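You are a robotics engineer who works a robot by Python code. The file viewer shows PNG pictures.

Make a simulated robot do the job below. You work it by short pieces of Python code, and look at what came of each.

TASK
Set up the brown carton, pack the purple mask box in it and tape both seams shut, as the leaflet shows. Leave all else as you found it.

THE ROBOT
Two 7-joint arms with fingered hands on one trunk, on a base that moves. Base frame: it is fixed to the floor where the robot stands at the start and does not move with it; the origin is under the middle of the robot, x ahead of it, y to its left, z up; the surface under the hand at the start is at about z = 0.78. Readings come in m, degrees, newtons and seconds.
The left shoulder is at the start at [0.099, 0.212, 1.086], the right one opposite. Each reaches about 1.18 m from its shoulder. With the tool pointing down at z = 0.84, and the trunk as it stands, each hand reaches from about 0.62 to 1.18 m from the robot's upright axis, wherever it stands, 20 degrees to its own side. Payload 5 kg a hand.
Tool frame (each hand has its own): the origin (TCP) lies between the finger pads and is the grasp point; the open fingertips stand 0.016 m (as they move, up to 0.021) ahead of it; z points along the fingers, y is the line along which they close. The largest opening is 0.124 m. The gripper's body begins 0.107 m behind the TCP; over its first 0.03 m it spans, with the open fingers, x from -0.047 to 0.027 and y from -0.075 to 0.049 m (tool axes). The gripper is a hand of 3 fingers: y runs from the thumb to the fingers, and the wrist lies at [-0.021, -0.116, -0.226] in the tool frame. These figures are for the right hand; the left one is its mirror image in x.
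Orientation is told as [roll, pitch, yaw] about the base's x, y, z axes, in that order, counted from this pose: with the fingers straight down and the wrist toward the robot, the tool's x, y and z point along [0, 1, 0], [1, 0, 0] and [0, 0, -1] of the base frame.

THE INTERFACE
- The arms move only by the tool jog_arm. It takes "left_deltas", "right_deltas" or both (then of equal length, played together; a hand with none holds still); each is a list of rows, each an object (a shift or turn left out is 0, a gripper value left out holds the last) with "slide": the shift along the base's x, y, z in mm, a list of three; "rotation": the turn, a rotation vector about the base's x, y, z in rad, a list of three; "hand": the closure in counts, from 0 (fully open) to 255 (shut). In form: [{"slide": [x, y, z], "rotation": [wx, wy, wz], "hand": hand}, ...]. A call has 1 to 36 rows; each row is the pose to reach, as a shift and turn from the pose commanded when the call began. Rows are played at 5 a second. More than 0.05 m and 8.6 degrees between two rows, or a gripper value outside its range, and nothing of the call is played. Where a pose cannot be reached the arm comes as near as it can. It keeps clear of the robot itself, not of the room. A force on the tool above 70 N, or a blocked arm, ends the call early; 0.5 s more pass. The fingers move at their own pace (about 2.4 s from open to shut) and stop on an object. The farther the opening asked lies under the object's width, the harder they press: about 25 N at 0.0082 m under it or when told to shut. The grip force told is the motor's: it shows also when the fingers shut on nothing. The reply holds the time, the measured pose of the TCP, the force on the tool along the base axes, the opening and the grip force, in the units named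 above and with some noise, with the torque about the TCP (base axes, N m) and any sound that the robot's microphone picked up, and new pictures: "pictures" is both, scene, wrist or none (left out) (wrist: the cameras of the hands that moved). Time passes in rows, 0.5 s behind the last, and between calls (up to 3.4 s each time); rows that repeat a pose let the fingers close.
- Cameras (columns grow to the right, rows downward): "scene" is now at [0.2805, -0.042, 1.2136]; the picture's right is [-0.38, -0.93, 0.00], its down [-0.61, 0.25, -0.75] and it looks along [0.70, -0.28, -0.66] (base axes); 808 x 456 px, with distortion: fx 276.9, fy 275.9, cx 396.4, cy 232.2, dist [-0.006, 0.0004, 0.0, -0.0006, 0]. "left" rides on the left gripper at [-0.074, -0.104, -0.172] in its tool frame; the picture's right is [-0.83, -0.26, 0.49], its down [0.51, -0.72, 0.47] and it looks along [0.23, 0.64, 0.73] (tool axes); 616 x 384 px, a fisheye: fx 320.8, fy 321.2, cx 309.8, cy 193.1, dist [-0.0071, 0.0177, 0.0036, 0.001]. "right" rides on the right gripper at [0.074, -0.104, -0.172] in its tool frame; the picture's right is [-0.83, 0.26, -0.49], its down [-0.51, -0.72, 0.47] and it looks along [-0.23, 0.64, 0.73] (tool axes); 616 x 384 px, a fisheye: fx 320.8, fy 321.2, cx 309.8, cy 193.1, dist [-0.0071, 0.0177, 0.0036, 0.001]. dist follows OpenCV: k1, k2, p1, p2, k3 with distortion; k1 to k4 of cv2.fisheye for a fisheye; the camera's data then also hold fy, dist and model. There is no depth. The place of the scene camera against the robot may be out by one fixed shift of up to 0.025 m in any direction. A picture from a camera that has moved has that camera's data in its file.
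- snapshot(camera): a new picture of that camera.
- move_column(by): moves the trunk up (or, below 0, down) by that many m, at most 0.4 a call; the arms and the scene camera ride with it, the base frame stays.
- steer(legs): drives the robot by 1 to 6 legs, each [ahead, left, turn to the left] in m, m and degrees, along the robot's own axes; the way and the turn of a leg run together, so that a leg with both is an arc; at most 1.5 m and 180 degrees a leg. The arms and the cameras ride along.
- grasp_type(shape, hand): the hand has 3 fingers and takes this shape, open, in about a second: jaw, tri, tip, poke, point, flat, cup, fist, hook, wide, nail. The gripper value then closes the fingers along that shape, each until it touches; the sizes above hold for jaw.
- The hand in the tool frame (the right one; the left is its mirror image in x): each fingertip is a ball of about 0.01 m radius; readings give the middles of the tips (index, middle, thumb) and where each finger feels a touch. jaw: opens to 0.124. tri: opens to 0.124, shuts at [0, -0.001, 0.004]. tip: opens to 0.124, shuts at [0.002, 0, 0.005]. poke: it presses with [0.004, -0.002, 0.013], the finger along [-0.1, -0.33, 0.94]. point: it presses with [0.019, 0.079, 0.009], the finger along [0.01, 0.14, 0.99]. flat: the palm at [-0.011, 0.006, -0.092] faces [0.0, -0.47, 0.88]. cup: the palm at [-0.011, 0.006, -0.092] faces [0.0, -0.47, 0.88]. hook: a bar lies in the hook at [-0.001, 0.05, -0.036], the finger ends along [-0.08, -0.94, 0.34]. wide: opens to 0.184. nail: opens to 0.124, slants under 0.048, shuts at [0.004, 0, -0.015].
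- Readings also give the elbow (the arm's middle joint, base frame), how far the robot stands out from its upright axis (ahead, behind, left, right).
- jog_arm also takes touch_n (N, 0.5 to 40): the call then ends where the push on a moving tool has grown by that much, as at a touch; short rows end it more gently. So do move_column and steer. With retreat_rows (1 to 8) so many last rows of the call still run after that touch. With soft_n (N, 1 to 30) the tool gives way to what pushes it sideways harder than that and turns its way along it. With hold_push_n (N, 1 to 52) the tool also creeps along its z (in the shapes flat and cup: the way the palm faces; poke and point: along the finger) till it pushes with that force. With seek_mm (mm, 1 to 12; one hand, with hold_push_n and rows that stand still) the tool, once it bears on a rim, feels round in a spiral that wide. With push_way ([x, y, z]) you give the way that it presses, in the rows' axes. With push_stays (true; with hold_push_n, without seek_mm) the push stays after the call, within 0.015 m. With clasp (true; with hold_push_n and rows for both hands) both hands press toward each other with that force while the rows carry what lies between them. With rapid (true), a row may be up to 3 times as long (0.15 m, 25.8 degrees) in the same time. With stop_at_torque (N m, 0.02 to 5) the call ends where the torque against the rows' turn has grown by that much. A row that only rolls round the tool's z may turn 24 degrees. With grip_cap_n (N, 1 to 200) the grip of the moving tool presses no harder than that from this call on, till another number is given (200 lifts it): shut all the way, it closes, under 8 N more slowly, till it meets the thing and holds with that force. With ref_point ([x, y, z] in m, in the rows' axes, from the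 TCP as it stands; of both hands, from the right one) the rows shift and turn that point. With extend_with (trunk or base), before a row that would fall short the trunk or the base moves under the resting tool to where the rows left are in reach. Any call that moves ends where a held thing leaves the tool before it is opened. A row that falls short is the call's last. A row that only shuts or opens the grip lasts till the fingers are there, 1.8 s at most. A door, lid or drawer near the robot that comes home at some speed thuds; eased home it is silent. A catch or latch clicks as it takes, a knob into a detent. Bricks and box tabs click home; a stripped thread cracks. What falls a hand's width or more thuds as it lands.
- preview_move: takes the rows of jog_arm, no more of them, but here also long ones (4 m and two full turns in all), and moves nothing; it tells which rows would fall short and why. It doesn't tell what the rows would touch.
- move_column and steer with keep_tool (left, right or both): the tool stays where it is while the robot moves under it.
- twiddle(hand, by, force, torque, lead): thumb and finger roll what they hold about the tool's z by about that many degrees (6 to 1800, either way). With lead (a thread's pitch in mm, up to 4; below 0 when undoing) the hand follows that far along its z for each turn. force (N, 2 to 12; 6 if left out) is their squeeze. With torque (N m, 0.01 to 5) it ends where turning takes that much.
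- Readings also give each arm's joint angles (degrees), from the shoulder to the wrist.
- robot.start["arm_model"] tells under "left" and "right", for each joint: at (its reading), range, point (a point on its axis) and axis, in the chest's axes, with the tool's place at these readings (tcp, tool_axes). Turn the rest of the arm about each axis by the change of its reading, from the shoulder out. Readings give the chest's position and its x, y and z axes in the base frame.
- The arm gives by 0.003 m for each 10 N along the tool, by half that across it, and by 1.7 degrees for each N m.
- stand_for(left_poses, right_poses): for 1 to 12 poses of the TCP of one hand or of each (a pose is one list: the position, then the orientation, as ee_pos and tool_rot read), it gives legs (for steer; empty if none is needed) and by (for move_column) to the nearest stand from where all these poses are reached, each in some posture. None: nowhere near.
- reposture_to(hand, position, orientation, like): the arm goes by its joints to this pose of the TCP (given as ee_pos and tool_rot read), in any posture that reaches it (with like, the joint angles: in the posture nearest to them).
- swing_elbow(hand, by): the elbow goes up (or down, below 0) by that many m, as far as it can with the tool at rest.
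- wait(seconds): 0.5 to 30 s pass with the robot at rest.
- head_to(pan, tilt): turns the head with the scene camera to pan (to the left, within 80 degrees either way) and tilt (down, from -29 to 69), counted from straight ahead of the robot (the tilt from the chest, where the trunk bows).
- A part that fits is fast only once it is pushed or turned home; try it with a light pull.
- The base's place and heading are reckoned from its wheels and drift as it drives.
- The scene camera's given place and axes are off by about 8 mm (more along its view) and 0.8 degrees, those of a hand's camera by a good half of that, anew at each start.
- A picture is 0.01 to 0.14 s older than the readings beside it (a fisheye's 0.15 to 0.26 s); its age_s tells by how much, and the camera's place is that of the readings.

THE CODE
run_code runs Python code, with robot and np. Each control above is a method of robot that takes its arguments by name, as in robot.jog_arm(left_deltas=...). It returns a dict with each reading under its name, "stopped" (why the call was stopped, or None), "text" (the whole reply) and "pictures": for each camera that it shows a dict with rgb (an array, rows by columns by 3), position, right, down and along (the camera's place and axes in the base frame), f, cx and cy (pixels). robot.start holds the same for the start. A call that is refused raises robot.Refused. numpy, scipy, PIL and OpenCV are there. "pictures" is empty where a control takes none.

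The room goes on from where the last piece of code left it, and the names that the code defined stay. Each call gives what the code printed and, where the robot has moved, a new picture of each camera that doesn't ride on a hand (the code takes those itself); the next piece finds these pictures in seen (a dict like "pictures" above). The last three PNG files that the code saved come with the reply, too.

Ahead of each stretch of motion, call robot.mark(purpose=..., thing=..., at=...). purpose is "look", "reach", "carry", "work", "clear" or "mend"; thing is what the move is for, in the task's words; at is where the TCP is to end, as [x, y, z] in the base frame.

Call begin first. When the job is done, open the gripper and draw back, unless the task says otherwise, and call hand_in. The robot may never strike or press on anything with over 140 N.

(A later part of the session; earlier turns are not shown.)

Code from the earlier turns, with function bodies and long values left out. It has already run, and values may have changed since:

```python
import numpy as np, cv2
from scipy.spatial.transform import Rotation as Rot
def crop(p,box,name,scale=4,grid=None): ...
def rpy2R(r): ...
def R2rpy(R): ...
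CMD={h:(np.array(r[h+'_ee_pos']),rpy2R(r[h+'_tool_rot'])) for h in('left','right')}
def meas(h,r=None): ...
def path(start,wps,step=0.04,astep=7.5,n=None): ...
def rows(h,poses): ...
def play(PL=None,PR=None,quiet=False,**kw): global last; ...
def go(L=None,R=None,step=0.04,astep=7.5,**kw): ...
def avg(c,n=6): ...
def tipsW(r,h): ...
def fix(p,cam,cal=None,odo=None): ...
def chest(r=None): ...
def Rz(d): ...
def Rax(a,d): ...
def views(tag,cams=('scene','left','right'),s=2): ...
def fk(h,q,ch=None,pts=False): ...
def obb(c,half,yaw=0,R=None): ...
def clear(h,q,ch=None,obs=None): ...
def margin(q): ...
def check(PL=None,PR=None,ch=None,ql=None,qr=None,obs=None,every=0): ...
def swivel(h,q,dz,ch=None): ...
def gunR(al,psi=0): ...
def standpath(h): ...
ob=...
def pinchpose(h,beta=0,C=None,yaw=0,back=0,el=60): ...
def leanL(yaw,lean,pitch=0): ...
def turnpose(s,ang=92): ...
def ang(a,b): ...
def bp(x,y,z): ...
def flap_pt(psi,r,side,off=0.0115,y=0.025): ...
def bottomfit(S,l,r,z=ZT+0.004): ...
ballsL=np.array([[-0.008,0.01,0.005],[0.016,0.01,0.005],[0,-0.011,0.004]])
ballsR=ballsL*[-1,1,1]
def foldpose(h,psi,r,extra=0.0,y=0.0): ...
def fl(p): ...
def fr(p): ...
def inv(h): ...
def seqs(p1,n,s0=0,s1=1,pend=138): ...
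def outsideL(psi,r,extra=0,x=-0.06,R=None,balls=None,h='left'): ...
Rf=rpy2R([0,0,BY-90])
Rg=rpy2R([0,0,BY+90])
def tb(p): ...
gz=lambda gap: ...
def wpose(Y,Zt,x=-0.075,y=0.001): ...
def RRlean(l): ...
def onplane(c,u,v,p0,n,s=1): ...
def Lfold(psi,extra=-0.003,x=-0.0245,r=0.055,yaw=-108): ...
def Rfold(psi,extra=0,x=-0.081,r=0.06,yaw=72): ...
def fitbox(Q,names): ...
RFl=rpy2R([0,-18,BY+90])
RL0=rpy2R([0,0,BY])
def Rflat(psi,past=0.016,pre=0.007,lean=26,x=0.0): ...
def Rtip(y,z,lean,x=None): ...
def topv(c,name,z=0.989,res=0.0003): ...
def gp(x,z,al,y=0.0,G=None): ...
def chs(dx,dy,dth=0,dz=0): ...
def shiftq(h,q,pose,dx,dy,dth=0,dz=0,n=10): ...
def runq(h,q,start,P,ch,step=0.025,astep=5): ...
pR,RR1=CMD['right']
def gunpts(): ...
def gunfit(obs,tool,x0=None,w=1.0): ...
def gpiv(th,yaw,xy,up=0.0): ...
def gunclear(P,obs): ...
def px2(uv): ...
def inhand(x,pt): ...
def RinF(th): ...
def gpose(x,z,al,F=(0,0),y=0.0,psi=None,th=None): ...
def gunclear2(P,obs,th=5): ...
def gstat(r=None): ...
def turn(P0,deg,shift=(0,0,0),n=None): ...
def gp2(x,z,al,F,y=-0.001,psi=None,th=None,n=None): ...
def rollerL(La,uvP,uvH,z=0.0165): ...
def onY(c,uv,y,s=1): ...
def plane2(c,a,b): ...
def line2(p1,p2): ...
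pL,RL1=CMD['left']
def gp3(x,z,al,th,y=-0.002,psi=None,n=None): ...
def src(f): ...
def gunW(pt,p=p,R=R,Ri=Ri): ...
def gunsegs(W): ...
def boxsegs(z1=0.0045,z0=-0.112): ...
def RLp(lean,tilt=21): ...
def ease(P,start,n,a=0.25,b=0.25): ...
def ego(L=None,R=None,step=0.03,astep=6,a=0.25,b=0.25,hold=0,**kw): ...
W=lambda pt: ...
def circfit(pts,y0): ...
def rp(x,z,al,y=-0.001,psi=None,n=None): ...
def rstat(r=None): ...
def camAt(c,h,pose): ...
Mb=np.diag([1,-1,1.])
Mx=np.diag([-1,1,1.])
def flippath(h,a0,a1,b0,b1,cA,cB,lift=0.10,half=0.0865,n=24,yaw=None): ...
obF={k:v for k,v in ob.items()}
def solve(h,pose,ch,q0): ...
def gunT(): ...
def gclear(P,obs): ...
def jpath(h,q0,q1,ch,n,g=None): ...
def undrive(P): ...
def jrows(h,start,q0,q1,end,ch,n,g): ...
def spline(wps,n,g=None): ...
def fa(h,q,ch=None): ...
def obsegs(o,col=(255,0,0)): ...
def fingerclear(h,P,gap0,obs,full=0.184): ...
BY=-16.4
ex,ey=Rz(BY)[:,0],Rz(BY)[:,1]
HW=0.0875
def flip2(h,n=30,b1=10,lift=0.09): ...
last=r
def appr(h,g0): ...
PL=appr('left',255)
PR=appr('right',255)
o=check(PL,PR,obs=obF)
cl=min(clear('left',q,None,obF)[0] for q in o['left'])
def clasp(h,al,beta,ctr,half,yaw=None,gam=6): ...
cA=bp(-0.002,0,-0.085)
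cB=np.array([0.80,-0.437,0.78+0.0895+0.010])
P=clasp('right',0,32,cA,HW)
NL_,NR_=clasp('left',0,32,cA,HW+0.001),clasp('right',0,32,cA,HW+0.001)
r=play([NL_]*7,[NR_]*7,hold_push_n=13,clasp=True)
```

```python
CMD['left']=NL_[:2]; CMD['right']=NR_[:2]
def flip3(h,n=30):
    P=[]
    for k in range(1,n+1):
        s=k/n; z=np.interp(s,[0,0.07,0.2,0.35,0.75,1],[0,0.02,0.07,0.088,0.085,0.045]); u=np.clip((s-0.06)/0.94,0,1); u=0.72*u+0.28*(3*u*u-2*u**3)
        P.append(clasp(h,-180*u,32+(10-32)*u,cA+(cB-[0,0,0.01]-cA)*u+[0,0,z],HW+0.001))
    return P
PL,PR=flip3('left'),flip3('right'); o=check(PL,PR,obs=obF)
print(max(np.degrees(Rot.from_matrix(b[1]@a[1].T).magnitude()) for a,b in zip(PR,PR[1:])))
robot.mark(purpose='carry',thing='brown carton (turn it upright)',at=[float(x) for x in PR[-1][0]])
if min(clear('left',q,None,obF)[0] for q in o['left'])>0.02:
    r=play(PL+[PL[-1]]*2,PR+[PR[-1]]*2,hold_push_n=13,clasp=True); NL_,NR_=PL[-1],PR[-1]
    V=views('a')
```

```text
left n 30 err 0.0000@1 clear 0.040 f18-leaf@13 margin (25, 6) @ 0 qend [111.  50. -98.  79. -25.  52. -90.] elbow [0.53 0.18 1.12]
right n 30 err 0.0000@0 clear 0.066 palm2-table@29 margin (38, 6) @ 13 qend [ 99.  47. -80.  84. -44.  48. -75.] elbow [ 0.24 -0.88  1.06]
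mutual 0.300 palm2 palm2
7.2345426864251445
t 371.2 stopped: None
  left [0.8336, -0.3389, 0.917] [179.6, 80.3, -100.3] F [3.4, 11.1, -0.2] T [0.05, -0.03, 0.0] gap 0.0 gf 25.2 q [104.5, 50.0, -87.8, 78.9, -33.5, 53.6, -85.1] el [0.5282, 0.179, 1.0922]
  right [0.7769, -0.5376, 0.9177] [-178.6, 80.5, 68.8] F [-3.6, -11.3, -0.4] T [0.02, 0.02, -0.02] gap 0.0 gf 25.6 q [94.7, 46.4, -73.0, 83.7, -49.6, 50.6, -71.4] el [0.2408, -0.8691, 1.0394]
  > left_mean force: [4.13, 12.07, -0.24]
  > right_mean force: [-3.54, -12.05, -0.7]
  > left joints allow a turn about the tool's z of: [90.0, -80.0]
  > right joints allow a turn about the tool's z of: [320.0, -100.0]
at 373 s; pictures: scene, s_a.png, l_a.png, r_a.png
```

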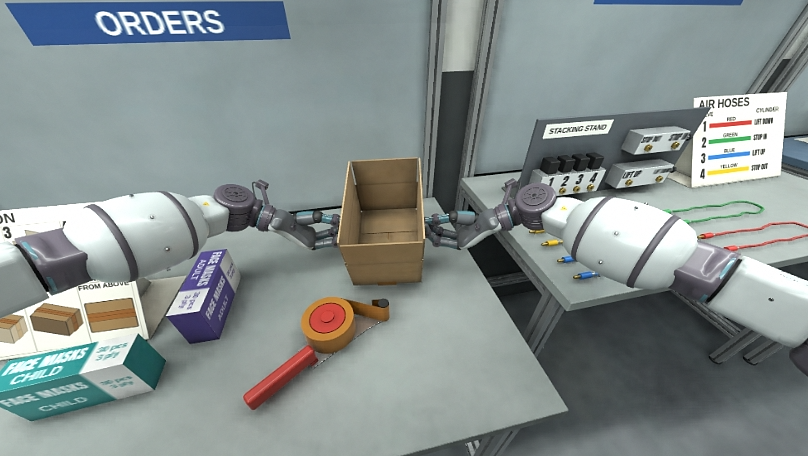

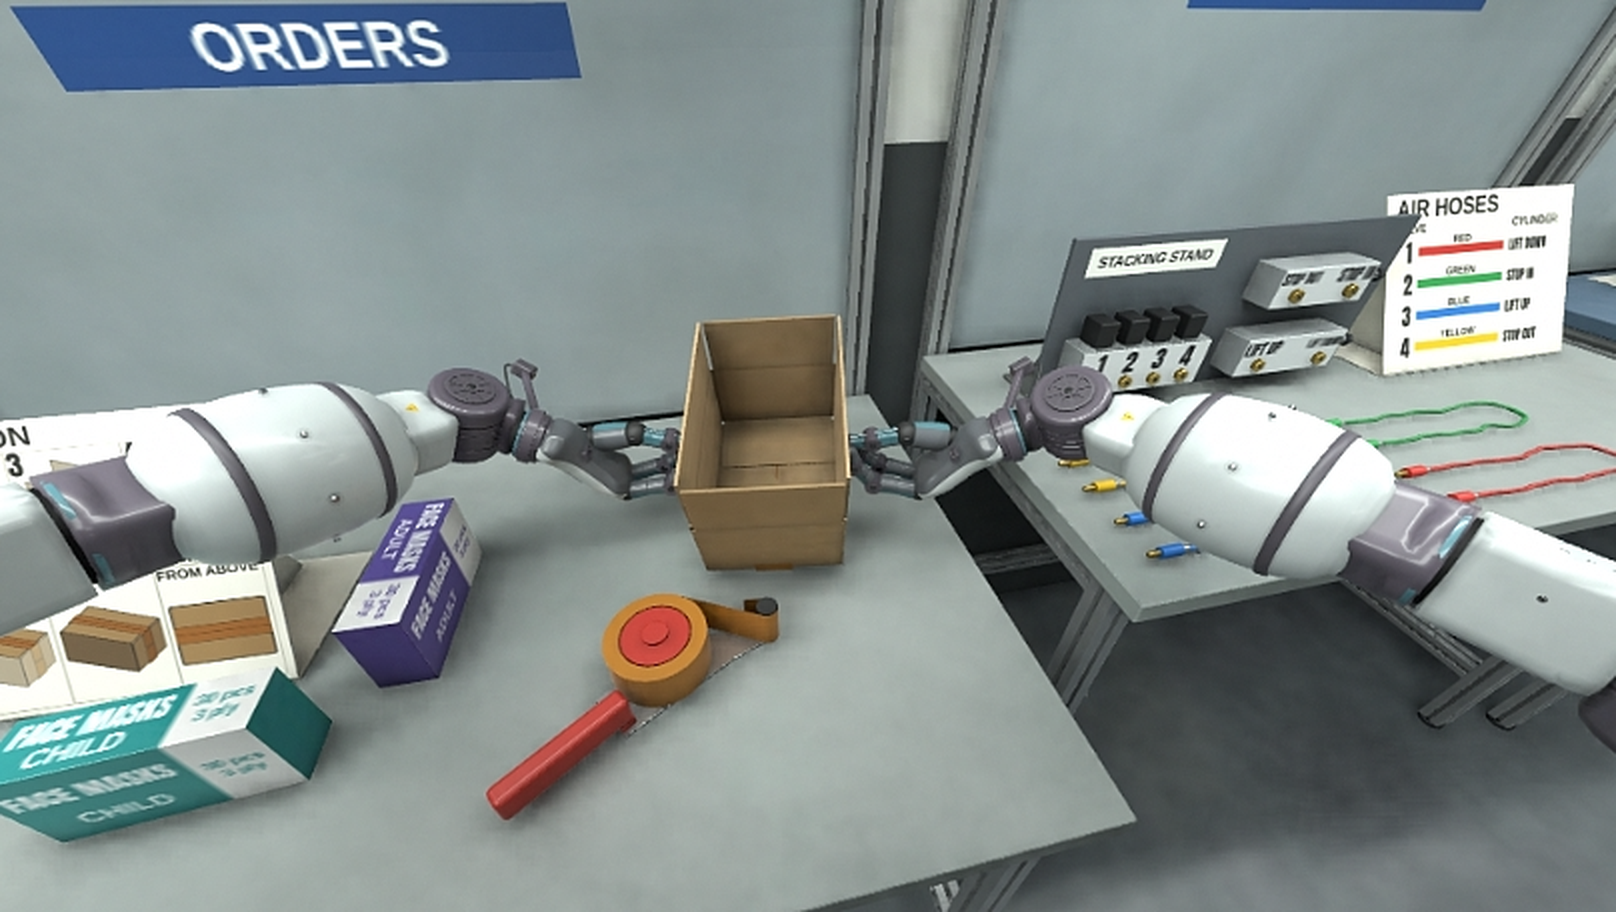

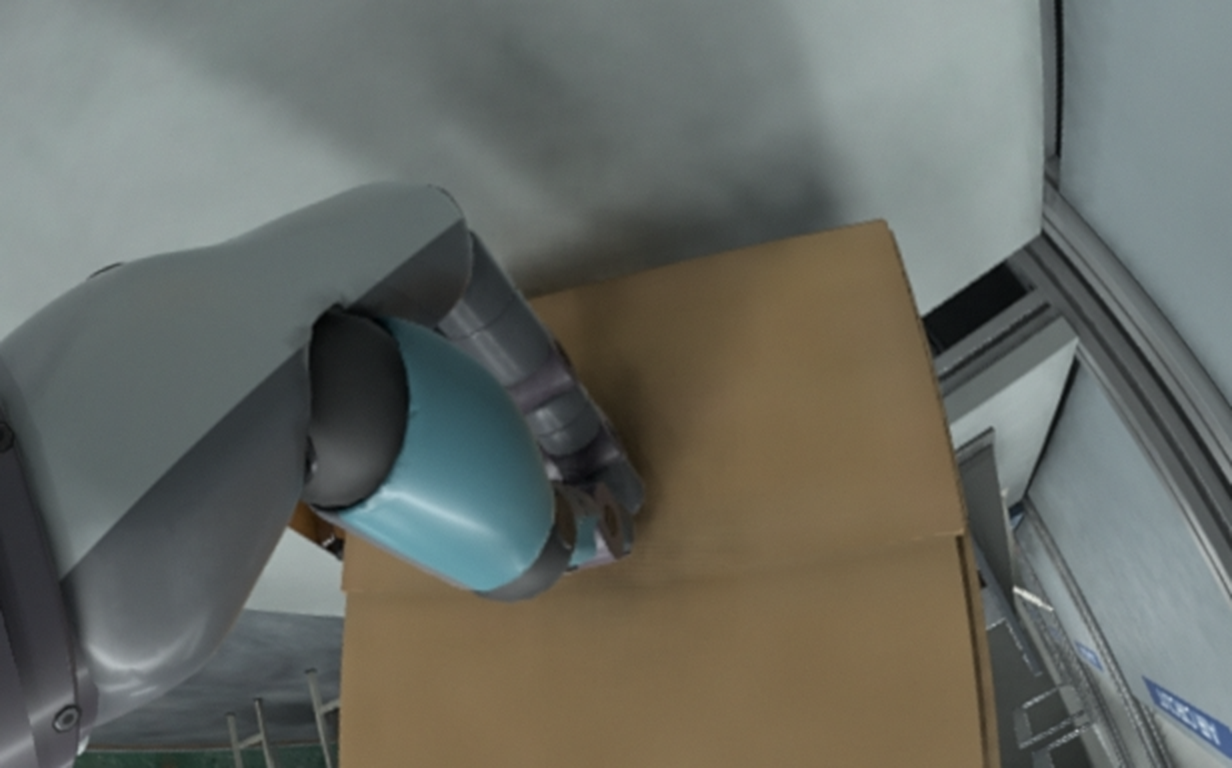

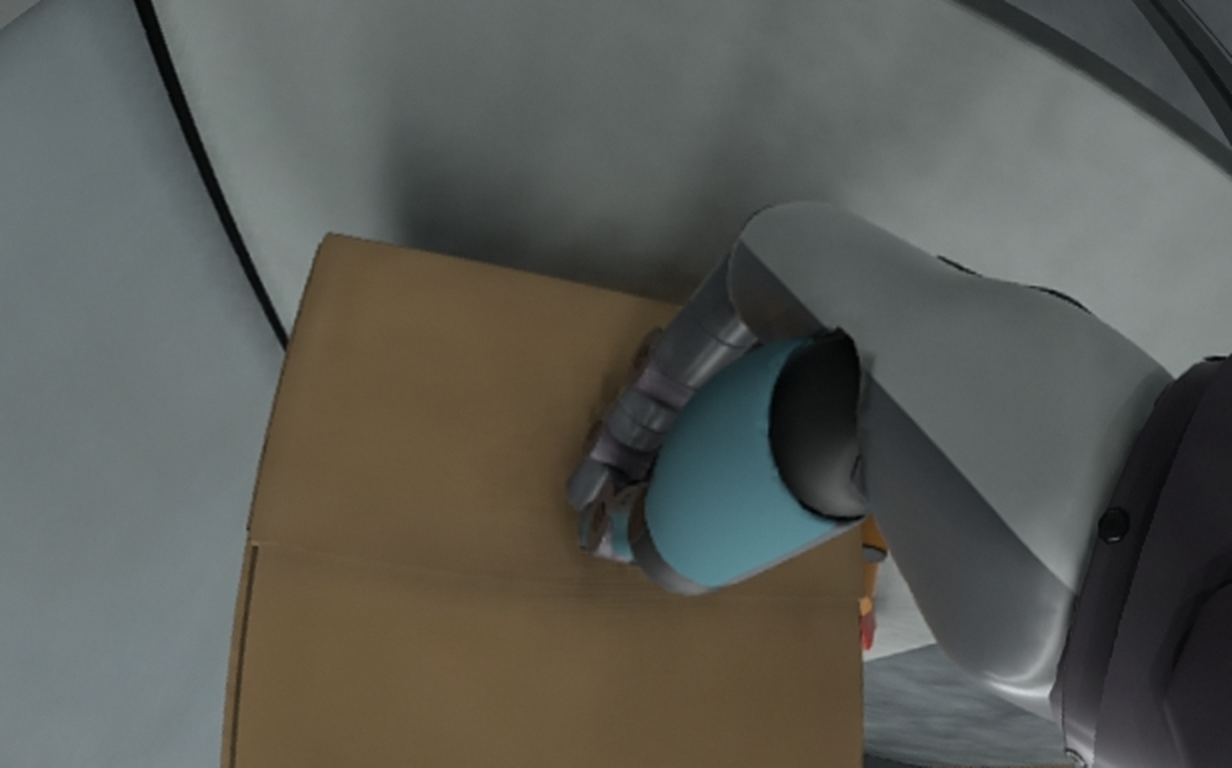

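```python
Sx=fix(avg('scene',10),'scene'); Lx=fix(avg('left'),'left'); Rx=fix(avg('right'),'right')
crop(Sx,(325,150,440,300),'o1.png',9,grid=20)
pl=lambda c,uv,y: tb(onplane(c,*uv,cB+ey*y,ey,2))-tb(cB*[1,1,0]+[0,0,0.78])
print('L far bottom',pl(Lx,(885,220),HW).round(4),'far crease',pl(Lx,(965,533),HW).round(4),'near crease',pl(Lx,(343,590),HW).round(4),'bottom mid',pl(Lx,(530,298),HW).round(4))
print('R far bottom',pl(Rx,(328,233),-HW).round(4),'far crease',pl(Rx,(248,540),-HW).round(4),'near crease',pl(Rx,(860,597),-HW).round(4),'bottom mid',pl(Rx,(680,302),-HW).round(4))
```

```text
L far bottom [0.1446 0.0875 0.0786] far crease [0.1048 0.0875 0.1933] near crease [-0.1201  0.0875  0.1138] bottom mid [0.003  0.0875 0.029 ]
R far bottom [ 0.152  -0.0875  0.0823] far crease [ 0.1123 -0.0875  0.2003] near crease [-0.1167 -0.0875  0.1211] bottom mid [ 0.0067 -0.0875  0.0294]
at 378 s; pictures: o1.png
```

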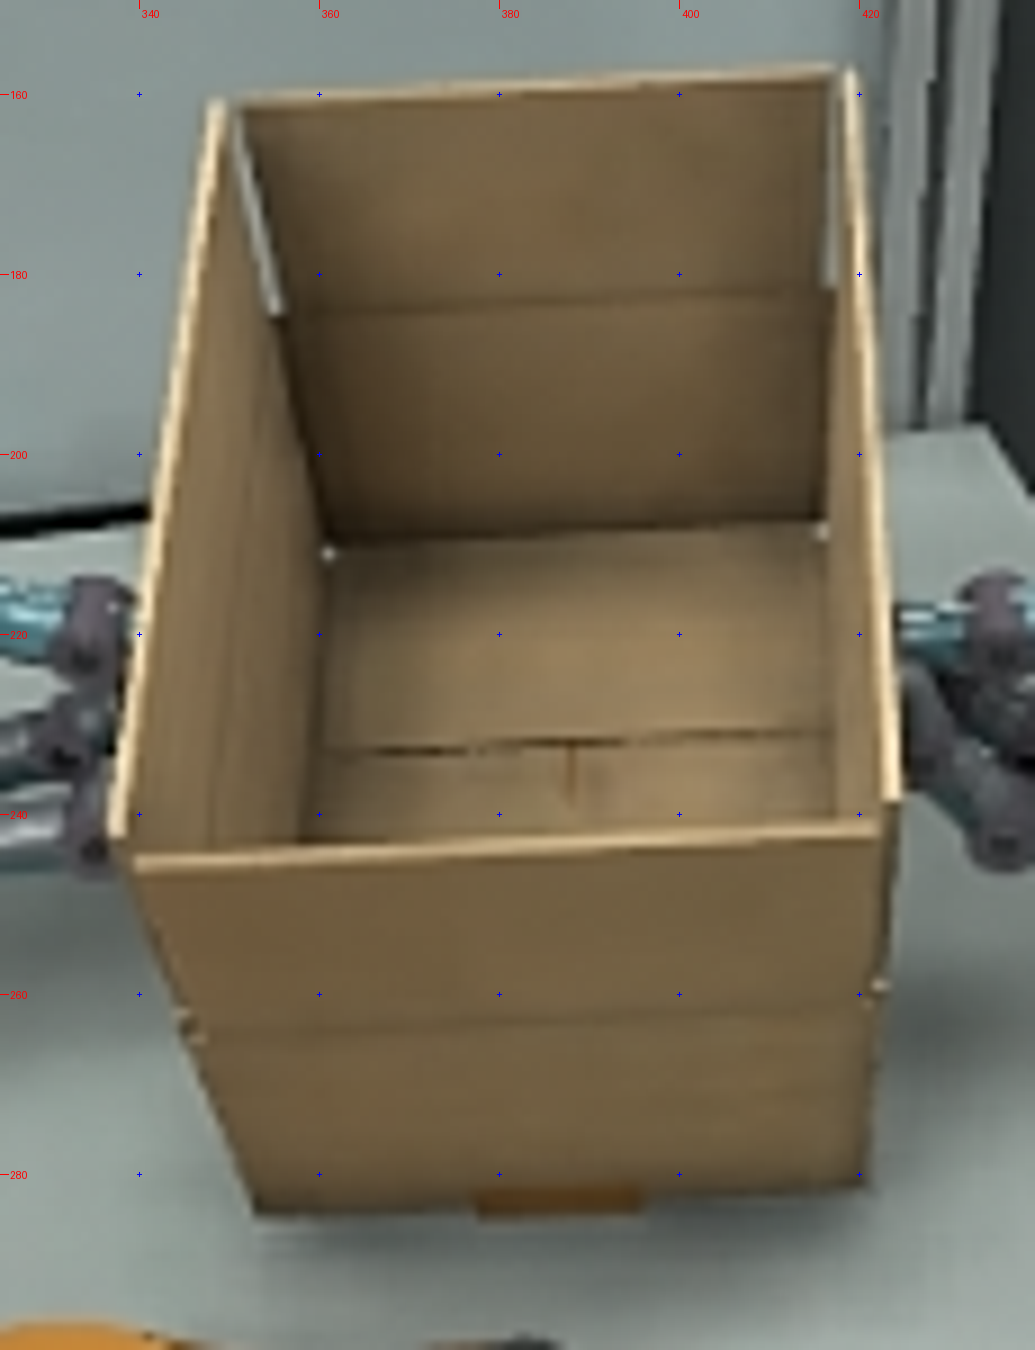

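```python
CMD['left']=NL_[:2]; CMD['right']=NR_[:2]
cT=cB*[1,1,0]
def down(h): return [clasp(h,a,b,cT+[0,0,z],HW+0.001) for a,b,z in ((-177,10,0.9145),(-172,10,0.912),(-167,10,0.906),(-163,10,0.898),(-161,10,0.890),(-161,10,0.885),(-161,10,0.882),(-161,10,0.880),(-161,10,0.879))]
PL,PR=down('left'),down('right'); o=check(PL,PR,obs=obF)
robot.mark(purpose='carry',thing='brown carton (set it down upright)',at=[float(x) for x in PR[-1][0]])
if min(clear('left',q,None,obF)[0] for q in o['left'])>0.012:
    r=play(PL+[PL[-1]]*2,PR+[PR[-1]]*2,hold_push_n=10,clasp=True); NL_,NR_=PL[-1],PR[-1]
    V=views('a',('left','right'))
```

```text
left n 9 err 0.0000@0 clear 0.036 palm2-table@8 margin (51, 6) @ 4 qend [106.  46. -92.  72. -30.  64. -73.] elbow [0.54 0.15 1.09]
right n 9 err 0.0000@4 clear 0.036 palm2-table@8 margin (54, 6) @ 4 qend [ 96.  43. -76.  77. -44.  60. -61.] elbow [ 0.26 -0.86  1.04]
mutual 0.343 palm2 palm2
t 380.1 stopped: None
  left [0.835, -0.3416, 0.8817] [111.8, 69.7, -166.9] F [1.7, 9.8, 2.7] T [0.05, 0.0, 0.02] gap 0.0 gf 25.0 q [104.9, 45.7, -90.6, 71.0, -30.5, 64.4, -72.9] el [0.5426, 0.1481, 1.0861]
  right [0.7771, -0.5377, 0.8803] [-111.1, 69.7, 134.4] F [-3.7, -9.9, 0.4] T [-0.01, 0.01, 0.0] gap 0.0 gf 25.1 q [95.6, 43.0, -75.3, 76.5, -45.0, 60.4, -60.7] el [0.2612, -0.8522, 1.0346]
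  > left_mean force: [1.7, 9.5, 2.83]
  > right_mean force: [-3.56, -9.98, 0.44]
  > left joints allow a turn about the tool's z of: [110.0, -70.0]
  > right joints allow a turn about the tool's z of: [310.0, -110.0]
at 381 s; pictures: scene, l_a.png, r_a.png
```

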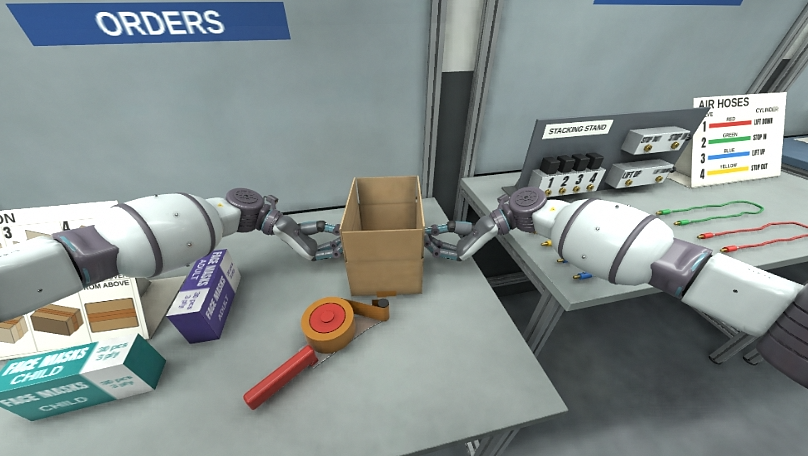

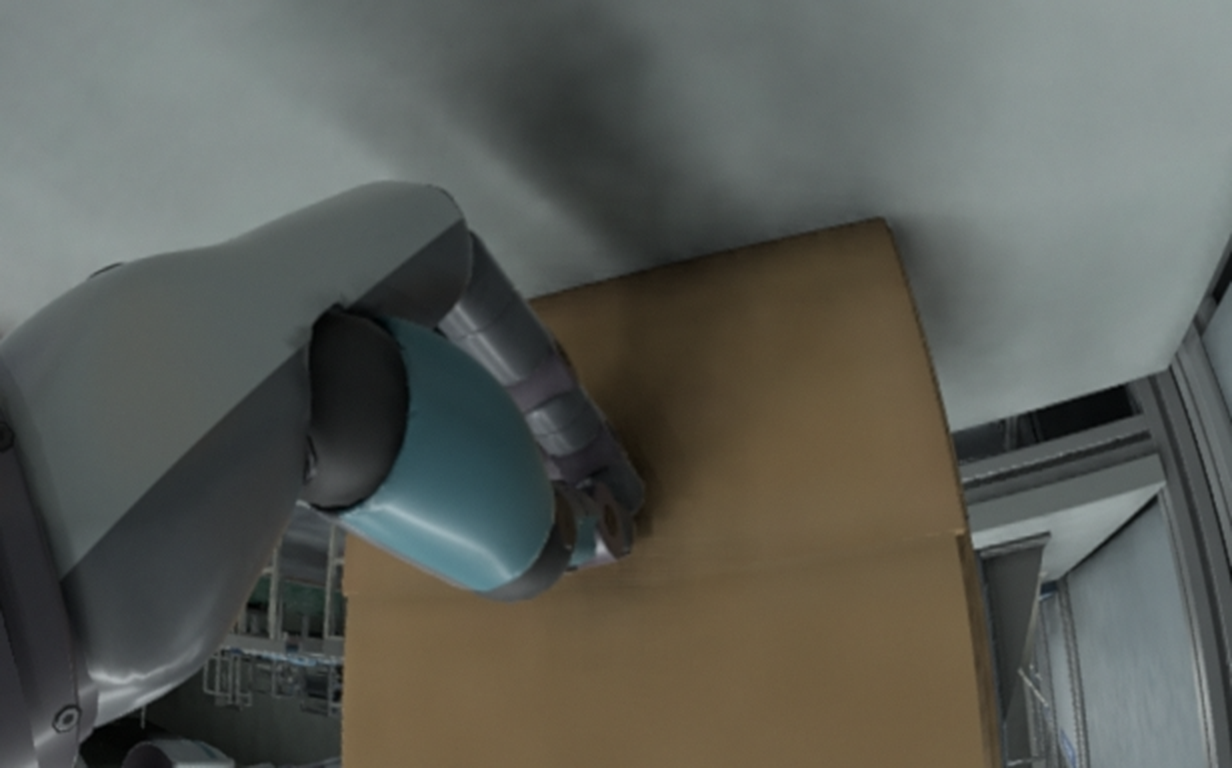

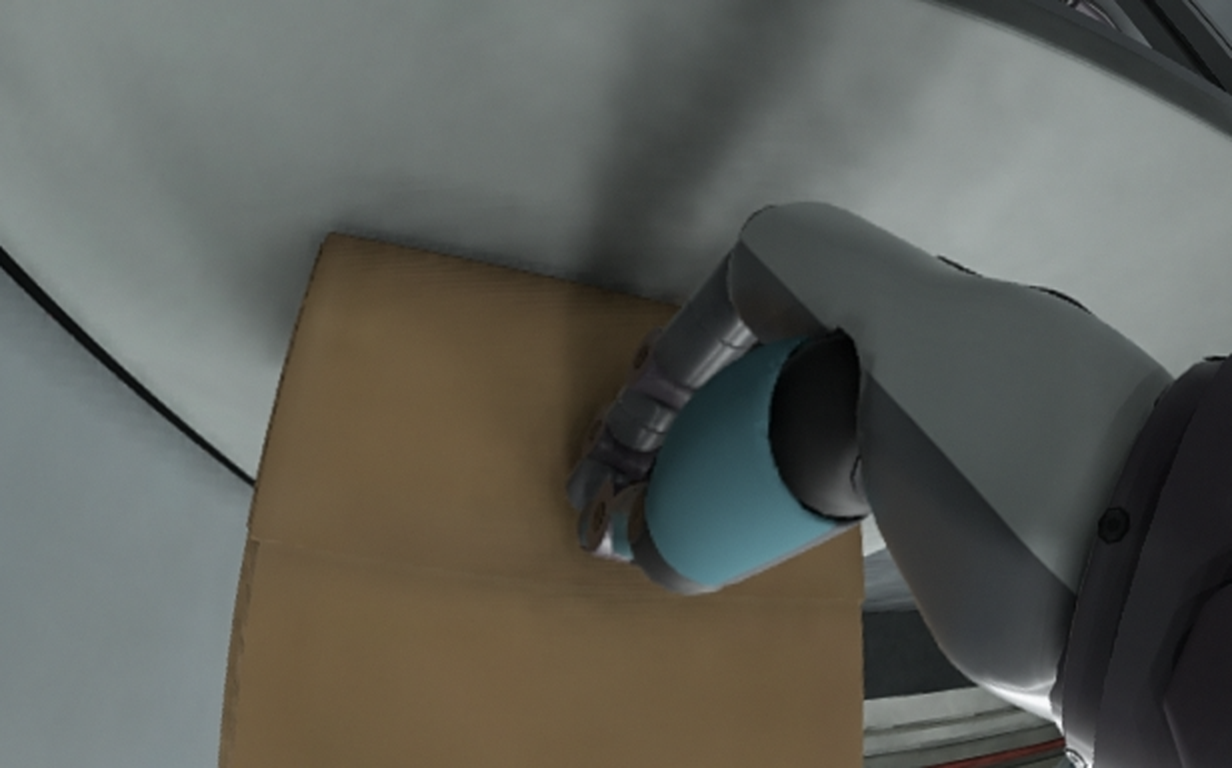

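```python
print('Rf',np.round(R2rpy(Rf)),'Rg',np.round(R2rpy(Rg)),'RL0',np.round(R2rpy(RL0)),'RFl',np.round(R2rpy(RFl)),'RL1',np.round(R2rpy(RL1)),'RR1',np.round(R2rpy(RR1)),'RRlean',np.round(R2rpy(RRlean)) if np.shape(RRlean)==(3,3) else RRlean)
print('ballsL',ballsL,'ballsR',ballsR)
rng=np.random.default_rng(0)
def allsol(h,pose,ch=None,n=40,obs=None,el=None):
    out=[]
    for _ in range(n):
        q0=np.r_[rng.uniform([90,20,-130,40],[140,60,-70,110]),rng.uniform([-160,-100,-170],[160,100,170])]
        q,e=solve(h,pose,ch,q0)
        if e>0.001: continue
        q=swivel(h,q,(el or 1.17)-fk(h,q,ch,True)[2][3][2],ch)
        if not any(np.abs(q-x).max()<25 for x in out): out.append(q)
    for q in out: print('   ',q.round(0),margin(q),fk(h,q,ch,True)[2][3].round(2),'%.3f %s-%s'%clear(h,q,ch,obs or obF))
    return out
PP=np.array([0.772,-0.005,0.858])
print('purple pick'); s1=allsol('left',(PP,rpy2R([0,0,-96])))
print('purple in carton'); s2=allsol('left',(np.array([0.80,-0.437,0.864]),rpy2R([0,0,-106.4])))
print('left yaw BY'); s3=allsol('left',(np.array([0.80,-0.41,0.91]),rpy2R([0,0,-16.4])))
print('right long flap'); s4=allsol('right',(np.array([0.77,-0.53,0.96]),rpy2R([0,-28,73])))
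print('right yaw BY'); s5=allsol('right',(np.array([0.92,-0.47,0.96]),rpy2R([0,0,-16])))
```

```text
Rf [   0.    0. -108.] Rg [ 0.  0. 72.] RL0 [  0.   0. -32.] RFl [ -0. -18.  58.] RL1 [  -0.    0. -114.] RR1 [  0. -20.  58.] RRlean <function RRlean at 0x7f22da54ae80>
ballsL [[-0.008  0.01   0.005]
 [ 0.016  0.01   0.005]
 [ 0.    -0.011  0.004]] ballsR [[ 0.008  0.01   0.005]
 [-0.016  0.01   0.005]
 [-0.    -0.011  0.004]]
purple pick
    [ 119.   71. -100.   89.  -54.   65.  105.] (47, 3) [0.42 0.31 1.17] -0.002 wr1-leaf
    [ 119.   71. -100.   89.  126.  -65.  -75.] (38, 5) [0.42 0.31 1.17] -0.002 wr2-leaf
purple in carton
    [ 119.   30. -100.   73.  124.  -57.  -60.] (40, 5) [0.6  0.02 1.17] 0.158 palm2-roll
    [ 120.   30. -101.   73.  -55.   57.  120.] (46, 3) [0.6  0.02 1.17] 0.158 palm2-roll
left yaw BY
    [ 119.   36.  -94.  101. -127.   71. -109.] (37, 5) [0.58 0.07 1.17] 0.195 palm1-roll
    [ 67. -22.   4. 101. -21. -98.  -8.] (1, 2) [ 0.36 -0.31  0.85] 0.003 elbow-table
    [119.  36. -94. 101.  53. -71.  71.] (43, 4) [0.58 0.07 1.17] 0.195 palm1-roll
    [ 156.   16. -147.  101. -110.   34.  -85.] (0, 3) [ 0.54 -0.06  1.43] 0.195 palm1-roll
right long flap
    [119.  41. -97.  77. -25.  53.  99.] (50, 3) [ 0.31 -0.85  1.17] 0.252 palm1-table
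    [119.  41. -97.  77. 156. -53. -81.] (8, 5) [ 0.31 -0.85  1.17] 0.252 palm1-table
    [ 140.   33. -136.   77. -164.  -51. -107.] (0, 5) [ 0.34 -0.81  1.3 ] 0.252 palm1-table
    [ 145.   28. -147.   77.   29.   54.   65.] (0, 3) [ 0.35 -0.78  1.33] 0.252 palm1-table
right yaw BY
    [119.  18. -87.  71.  57. -71.  59.] (41, 2) [ 0.43 -0.7   1.17] 0.167 palm2-wall
    [  85.  -18.   -3.   71.  163.   90. -171.] (1, 7) [ 0.43 -0.43  0.95] 0.098 f34-roll
    [ 119.   18.  -86.   71. -124.   71. -121.] (40, 5) [ 0.43 -0.7   1.17] 0.167 palm2-wall
    [ 85. -22.   3.  71. -22. -89.   5.] (1, 2) [ 0.43 -0.4   0.95] 0.099 f34-roll
at 381 s; pictures: none, as the robot has not moved
```

```python
BC=np.array([0.80,-0.437,0.8965]); BY=-16.0; ex,ey=Rz(BY)[:,0],Rz(BY)[:,1]
ob2=dict(ob); ob2['carton']=obb(bp(0,0,-0.015),(0.124,0.089,0.103),BY)
qL0=np.array(last['left_joint angles']); qR0=np.array(last['right_joint angles']); ch0=chest()
CMD['left']=meas('left'); CMD['right']=meas('right')
for pitch in (10,16,22):
    print(pitch,np.round(rpy2R([0,pitch,-96])@np.array([0.021,-0.116,-0.226]),3))
    for z in (0.858,0.95):
        q,e=solve('left',(np.array([0.77,-0.005,z]),rpy2R([0,pitch,-96])),None,[119,71,-100,89,126,-65,-75]); print('  ',z,q.round(0),'%.3f %s-%s'%clear('left',q,None,obF))
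RP=rpy2R([0,14,-96]); preP=(np.array([0.77,-0.005,0.96]),RP,125)
outL=(CMD['left'][0]+ey*0.02+[0,0,0.005],CMD['left'][1],255); upL=(CMD['left'][0]+ey*0.03+[0,0,0.13],CMD['left'][1],255)
qu=runq('left',qL0,meas('left'),[outL,upL],ch0)[0]; print(qu[-1].round(0),'%.3f %s-%s'%min(clear('left',q,None,obF) for q in qu)); qu=qu[-1]
for nm,qg in (('minus',[119,71,-100,89,126,-65,-75]),('plus',[119,71,-100,89,-54,65,105])):
    qt,e=solve('left',preP,None,qg); PJ=jrows('left',upL,qu,qt,preP,ch0,24,None)
    print(nm,qt.round(0),'total turn',sum(np.degrees(Rot.from_matrix(b[1]@a[1].T).magnitude()) for a,b in zip(PJ,PJ[1:])).round(0))
    print([p[0].round(2).tolist() for p in PJ[::3]]); qs,e=runq('left',qu,upL[:2],PJ,ch0); print(e,qs[-1].round(0),'%.3f %s-%s'%min(clear('left',q,None,ob2) for q in qs),fingerclear('left',PJ,0.09,ob2))
```

```text
10 [0.029 0.072 0.243]
   0.858 [ 123.   70. -103.   92.  115.  -66.  -66.] 0.015 wr2-leaf
   0.95 [ 129.   70. -100.   93.  116.  -74.  -62.] 0.084 flange-leaf
16 [0.026 0.047 0.249]
   0.858 [ 125.   68. -104.   93.  109.  -68.  -61.] 0.033 wr2-leaf
   0.95 [ 131.   69. -101.   94.  111.  -76.  -58.] 0.099 flange-leaf
22 [0.023 0.021 0.253]
   0.858 [ 126.   66. -106.   95.  104.  -70.  -56.] 0.046 palm2-purple
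   0.95 [ 132.   67. -103.   95.  106.  -79.  -55.] 0.113 flange-leaf
[114.  50. -90.  76. -30.  69. -64.] 0.026 f18-leaf
minus [ 131.   69. -100.   94.  113.  -77.  -59.] total turn 193.0
[[0.86, -0.32, 1.04], [0.94, -0.3, 1.12], [1.01, -0.25, 1.16], [1.06, -0.17, 1.16], [1.08, -0.1, 1.11], [1.05, -0.04, 1.05], [0.97, -0.01, 0.99], [0.85, -0.01, 0.96]]
1.31549927777058e-07 [ 160.   62. -141.   94.  129.  -64.  -68.] 0.049 f15-leaf (np.float64(0.013315548684383807), 'carton', 0)
plus [ 131.   69. -100.   94.  -67.   77.  121.] total turn 168.0
[[0.85, -0.3, 1.01], [0.85, -0.27, 0.99], [0.85, -0.23, 0.97], [0.85, -0.19, 0.96], [0.84, -0.14, 0.95], [0.82, -0.1, 0.95], [0.81, -0.06, 0.95], [0.78, -0.02, 0.96]]
1.939414130798184e-07 [ 157.   64. -136.   94.  -54.   66.  114.] 0.038 cam-leaf (np.float64(0.024225078903548757), 'carton', 0)
at 381 s; pictures: none, as the robot has not moved
```

```python
RP=rpy2R([0,10,-96]); preP=(np.array([0.753,-0.003,0.945]),RP,115)
qt,e=solve('left',preP,None,[125,69,-100,94,-67,77,121]); PJ=jrows('left',upL,qu,qt,preP,ch0,24,None)
wpL=[CMD['left']+(255,),outL,(CMD['left'][0]+ey*0.028+[0,0,0.07],PJ[0][1],255),(np.array([0.85,-0.27,1.025]),PJ[5][1],200),(np.array([0.82,-0.16,1.02]),PJ[12][1],115),(np.array([0.775,-0.05,0.985]),PJ[19][1],115),preP]
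PL=ease(spline(wpL,50),CMD['left'],32,0.12,0.15)
outR=(CMD['right'][0]-ey*0.02+[0,0,0.005],CMD['right'][1],255); upR=(CMD['right'][0]-ey*0.035+[0,0,0.10],CMD['right'][1],255)
Rg=rpy2R([0,-18,BY+90]); sbR=(bp(0.17,-0.11,0.13),Rg,255)
quR=runq('right',qR0,meas('right'),[outR,upR],ch0)[0][-1]; qtR,e=solve('right',sbR,None,[119,41,-97,77,-35,58,105]); PJR=jrows('right',upR,quR,qtR,sbR,ch0,24,None)
wpR=[CMD['right']+(255,),outR,(CMD['right'][0]-ey*0.035+[0,0,0.06],PJR[1][1],255),(bp(0.03,-0.15,0.115),PJR[7][1],255),(bp(0.10,-0.14,0.135),PJR[15][1],255),sbR]
PR=ease(spline(wpR,50),CMD['right'],32,0.12,0.15)
def maxstep(P): return round(max(np.degrees(Rot.from_matrix(b[1]@a[1].T).magnitude()) for a,b in zip(P,P[1:])),1),round(max(np.linalg.norm(a[0]-b[0]) for a,b in zip(P,P[1:])),3)
o=check(PL,PR,obs=ob2); print(maxstep(PL),maxstep(PR),fingerclear('left',PL[4:],0,ob2),fingerclear('right',PR[4:],0,ob2))
print(robot.preview_move(left_deltas=rows('left',PL),right_deltas=rows('right',PR))['text'].split('\n')[0])
```

```text
left n 32 err 0.0000@4 clear 0.025 f18-leaf@2 margin (12, 3) @ 30 qend [ 156.   67. -135.   96.  -53.   64.  113.] elbow [0.42 0.3  1.28]
right n 32 err 0.0172@31 clear 0.036 palm2-table@0 margin (8, 4) @ 28 qend [122.   8. -87.  10. -38.  87.  93.] elbow [ 0.47 -0.63  1.2 ]
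mutual 0.352 palm2 palm2
(np.float64(6.9), np.float64(0.036)) (np.float64(7.7), np.float64(0.027)) (np.float64(0.017422159786836682), 'carton', 0) (np.float64(0.025424009717755002), 'carton', 1)
right hand would fall short: row 30, 31, 32 (row 30: the arm is stretched; short by 0.007 m and 3.0 degrees; the last pose is in reach with the trunk moved by -0.15 m; with extend_with the robot looks for a place from which the rows are in reach)
at 383 s; pictures: scene
```

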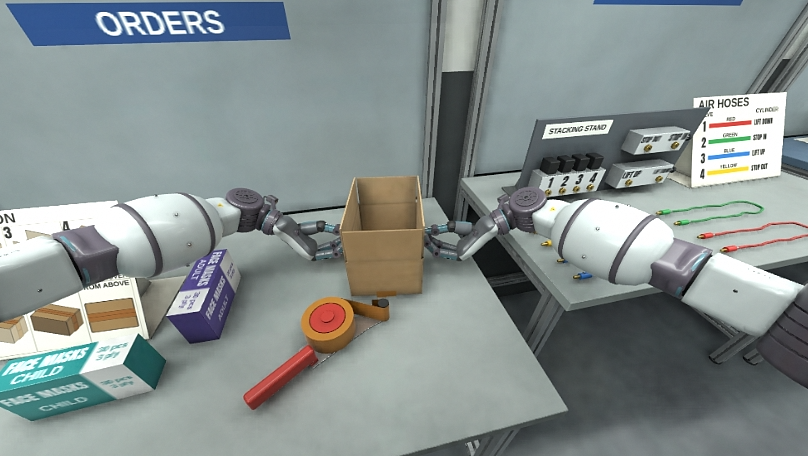

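```python
def RRs(yaw,lean,fwd): return Rz(BY)@Rax([0,1,0],-fwd)@rpy2R([0,-lean,yaw])
for yaw,lean,fwd in ((90,18,12),(70,10,8),(70,18,10),(60,10,5),(75,5,10)):
    R=RRs(yaw,lean,fwd); s=''
    for pos in (bp(0.16,0,0.07),bp(0.07,0,0.012)):
        q,e=solve('right',(pos,R),None,[119,41,-97,77,-35,58,105]); s+=' %s %.3f'%(q.round(0),e)
    print(yaw,lean,fwd,s,(Rz(BY).T@R@np.array([-0.021,-0.116,-0.226])).round(3))
```

```text
90 18 12  [119.  14. -92.  38. -36.  62.  92.] 0.000 [117.  27. -96.  66. -40.  46. 100.] 0.000 [-0.017 -0.18   0.18 ]
70 10 8  [ 126.   19. -104.   54.  -44.   41.  123.] 0.000 [ 128.   27. -112.   77.  -50.   27.  133.] 0.000 [-0.061 -0.151  0.196]
70 18 10  [122.  23. -99.  58. -41.  36. 115.] 0.000 [ 122.   32. -106.   79.  -46.   22.  123.] 0.000 [-0.072 -0.176  0.169]
60 10 5  [ 129.   20. -111.   58.  -46.   34.  138.] 0.000 [ 134.   26. -122.   80.  -52.   19.  150.] 0.000 [-0.076 -0.143  0.197]
75 5 10  [ 126.   16. -105.   51.  -46.   47.  120.] 0.000 [ 129.   25. -113.   74.  -52.   32.  132.] 0.000 [-0.052 -0.136  0.209]
at 383 s; pictures: none, as the robot has not moved
```

```python
Rg=RRs(76,8,10); sbR=(bp(0.13,-0.125,0.135),Rg,255)
qtR,e=solve('right',sbR,None,[126,16,-105,51,-46,47,120]); PJR=jrows('right',upR,quR,qtR,sbR,ch0,24,None)
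wpR=[CMD['right']+(255,),outR,(CMD['right'][0]-ey*0.035+[0,0,0.06],PJR[1][1],255),(bp(0.025,-0.15,0.11),PJR[7][1],255),(bp(0.08,-0.14,0.13),PJR[15][1],255),sbR]
PR=ease(spline(wpR,50),CMD['right'],32,0.12,0.15)
o=check(PL,PR,obs=ob2); print(maxstep(PR),fingerclear('right',PR[4:],0,ob2))
t=robot.preview_move(left_deltas=rows('left',PL),right_deltas=rows('right',PR))['text'].split('\n')[0]; print(t)
if 'every row' in t and maxstep(PR)[0]<8.5:
    robot.mark(purpose='reach',thing='purple mask box',at=[0.753,-0.003,0.858])
    r=play(PL,PR); V=views('a')
```

```text
left n 32 err 0.0000@4 clear 0.025 f18-leaf@2 margin (12, 3) @ 30 qend [ 156.   67. -135.   96.  -53.   64.  113.] elbow [0.42 0.3  1.28]
right n 32 err 0.0000@4 clear 0.036 palm2-table@0 margin (35, 1) @ 31 qend [ 135.   30. -111.   61.  -35.   49.  113.] elbow [ 0.37 -0.79  1.27]
mutual 0.352 palm2 palm2
(np.float64(7.8), np.float64(0.026)) (np.float64(0.024751251218733544), 'carton', 1)
every row is in reach
t 391.8 stopped: None
  left [0.7508, -0.0061, 0.9438] [0.2, 10.0, -95.7] F [0.1, 0.4, -0.1] T [-0.01, 0.01, 0.02] gap 0.1015 gf 0.1 q [146.2, 70.4, -121.2, 96.4, -58.4, 68.0, 116.3] el [0.4131, 0.3142, 1.243]
  right [0.892, -0.5871, 1.033] [-10.3, -10.1, 61.6] F [0.1, -0.7, 1.3] T [0.02, 0.01, 0.02] gap 0.0 gf 24.9 q [135.5, 29.5, -111.9, 62.0, -35.1, 47.9, 113.0] el [0.368, -0.782, 1.2764]
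  > left joints allow a turn about the tool's z of: [300.0, -40.0]
  > right joints allow a turn about the tool's z of: [40.0, -50.0]
at 394 s; pictures: scene, s_a.png, l_a.png, r_a.png
```

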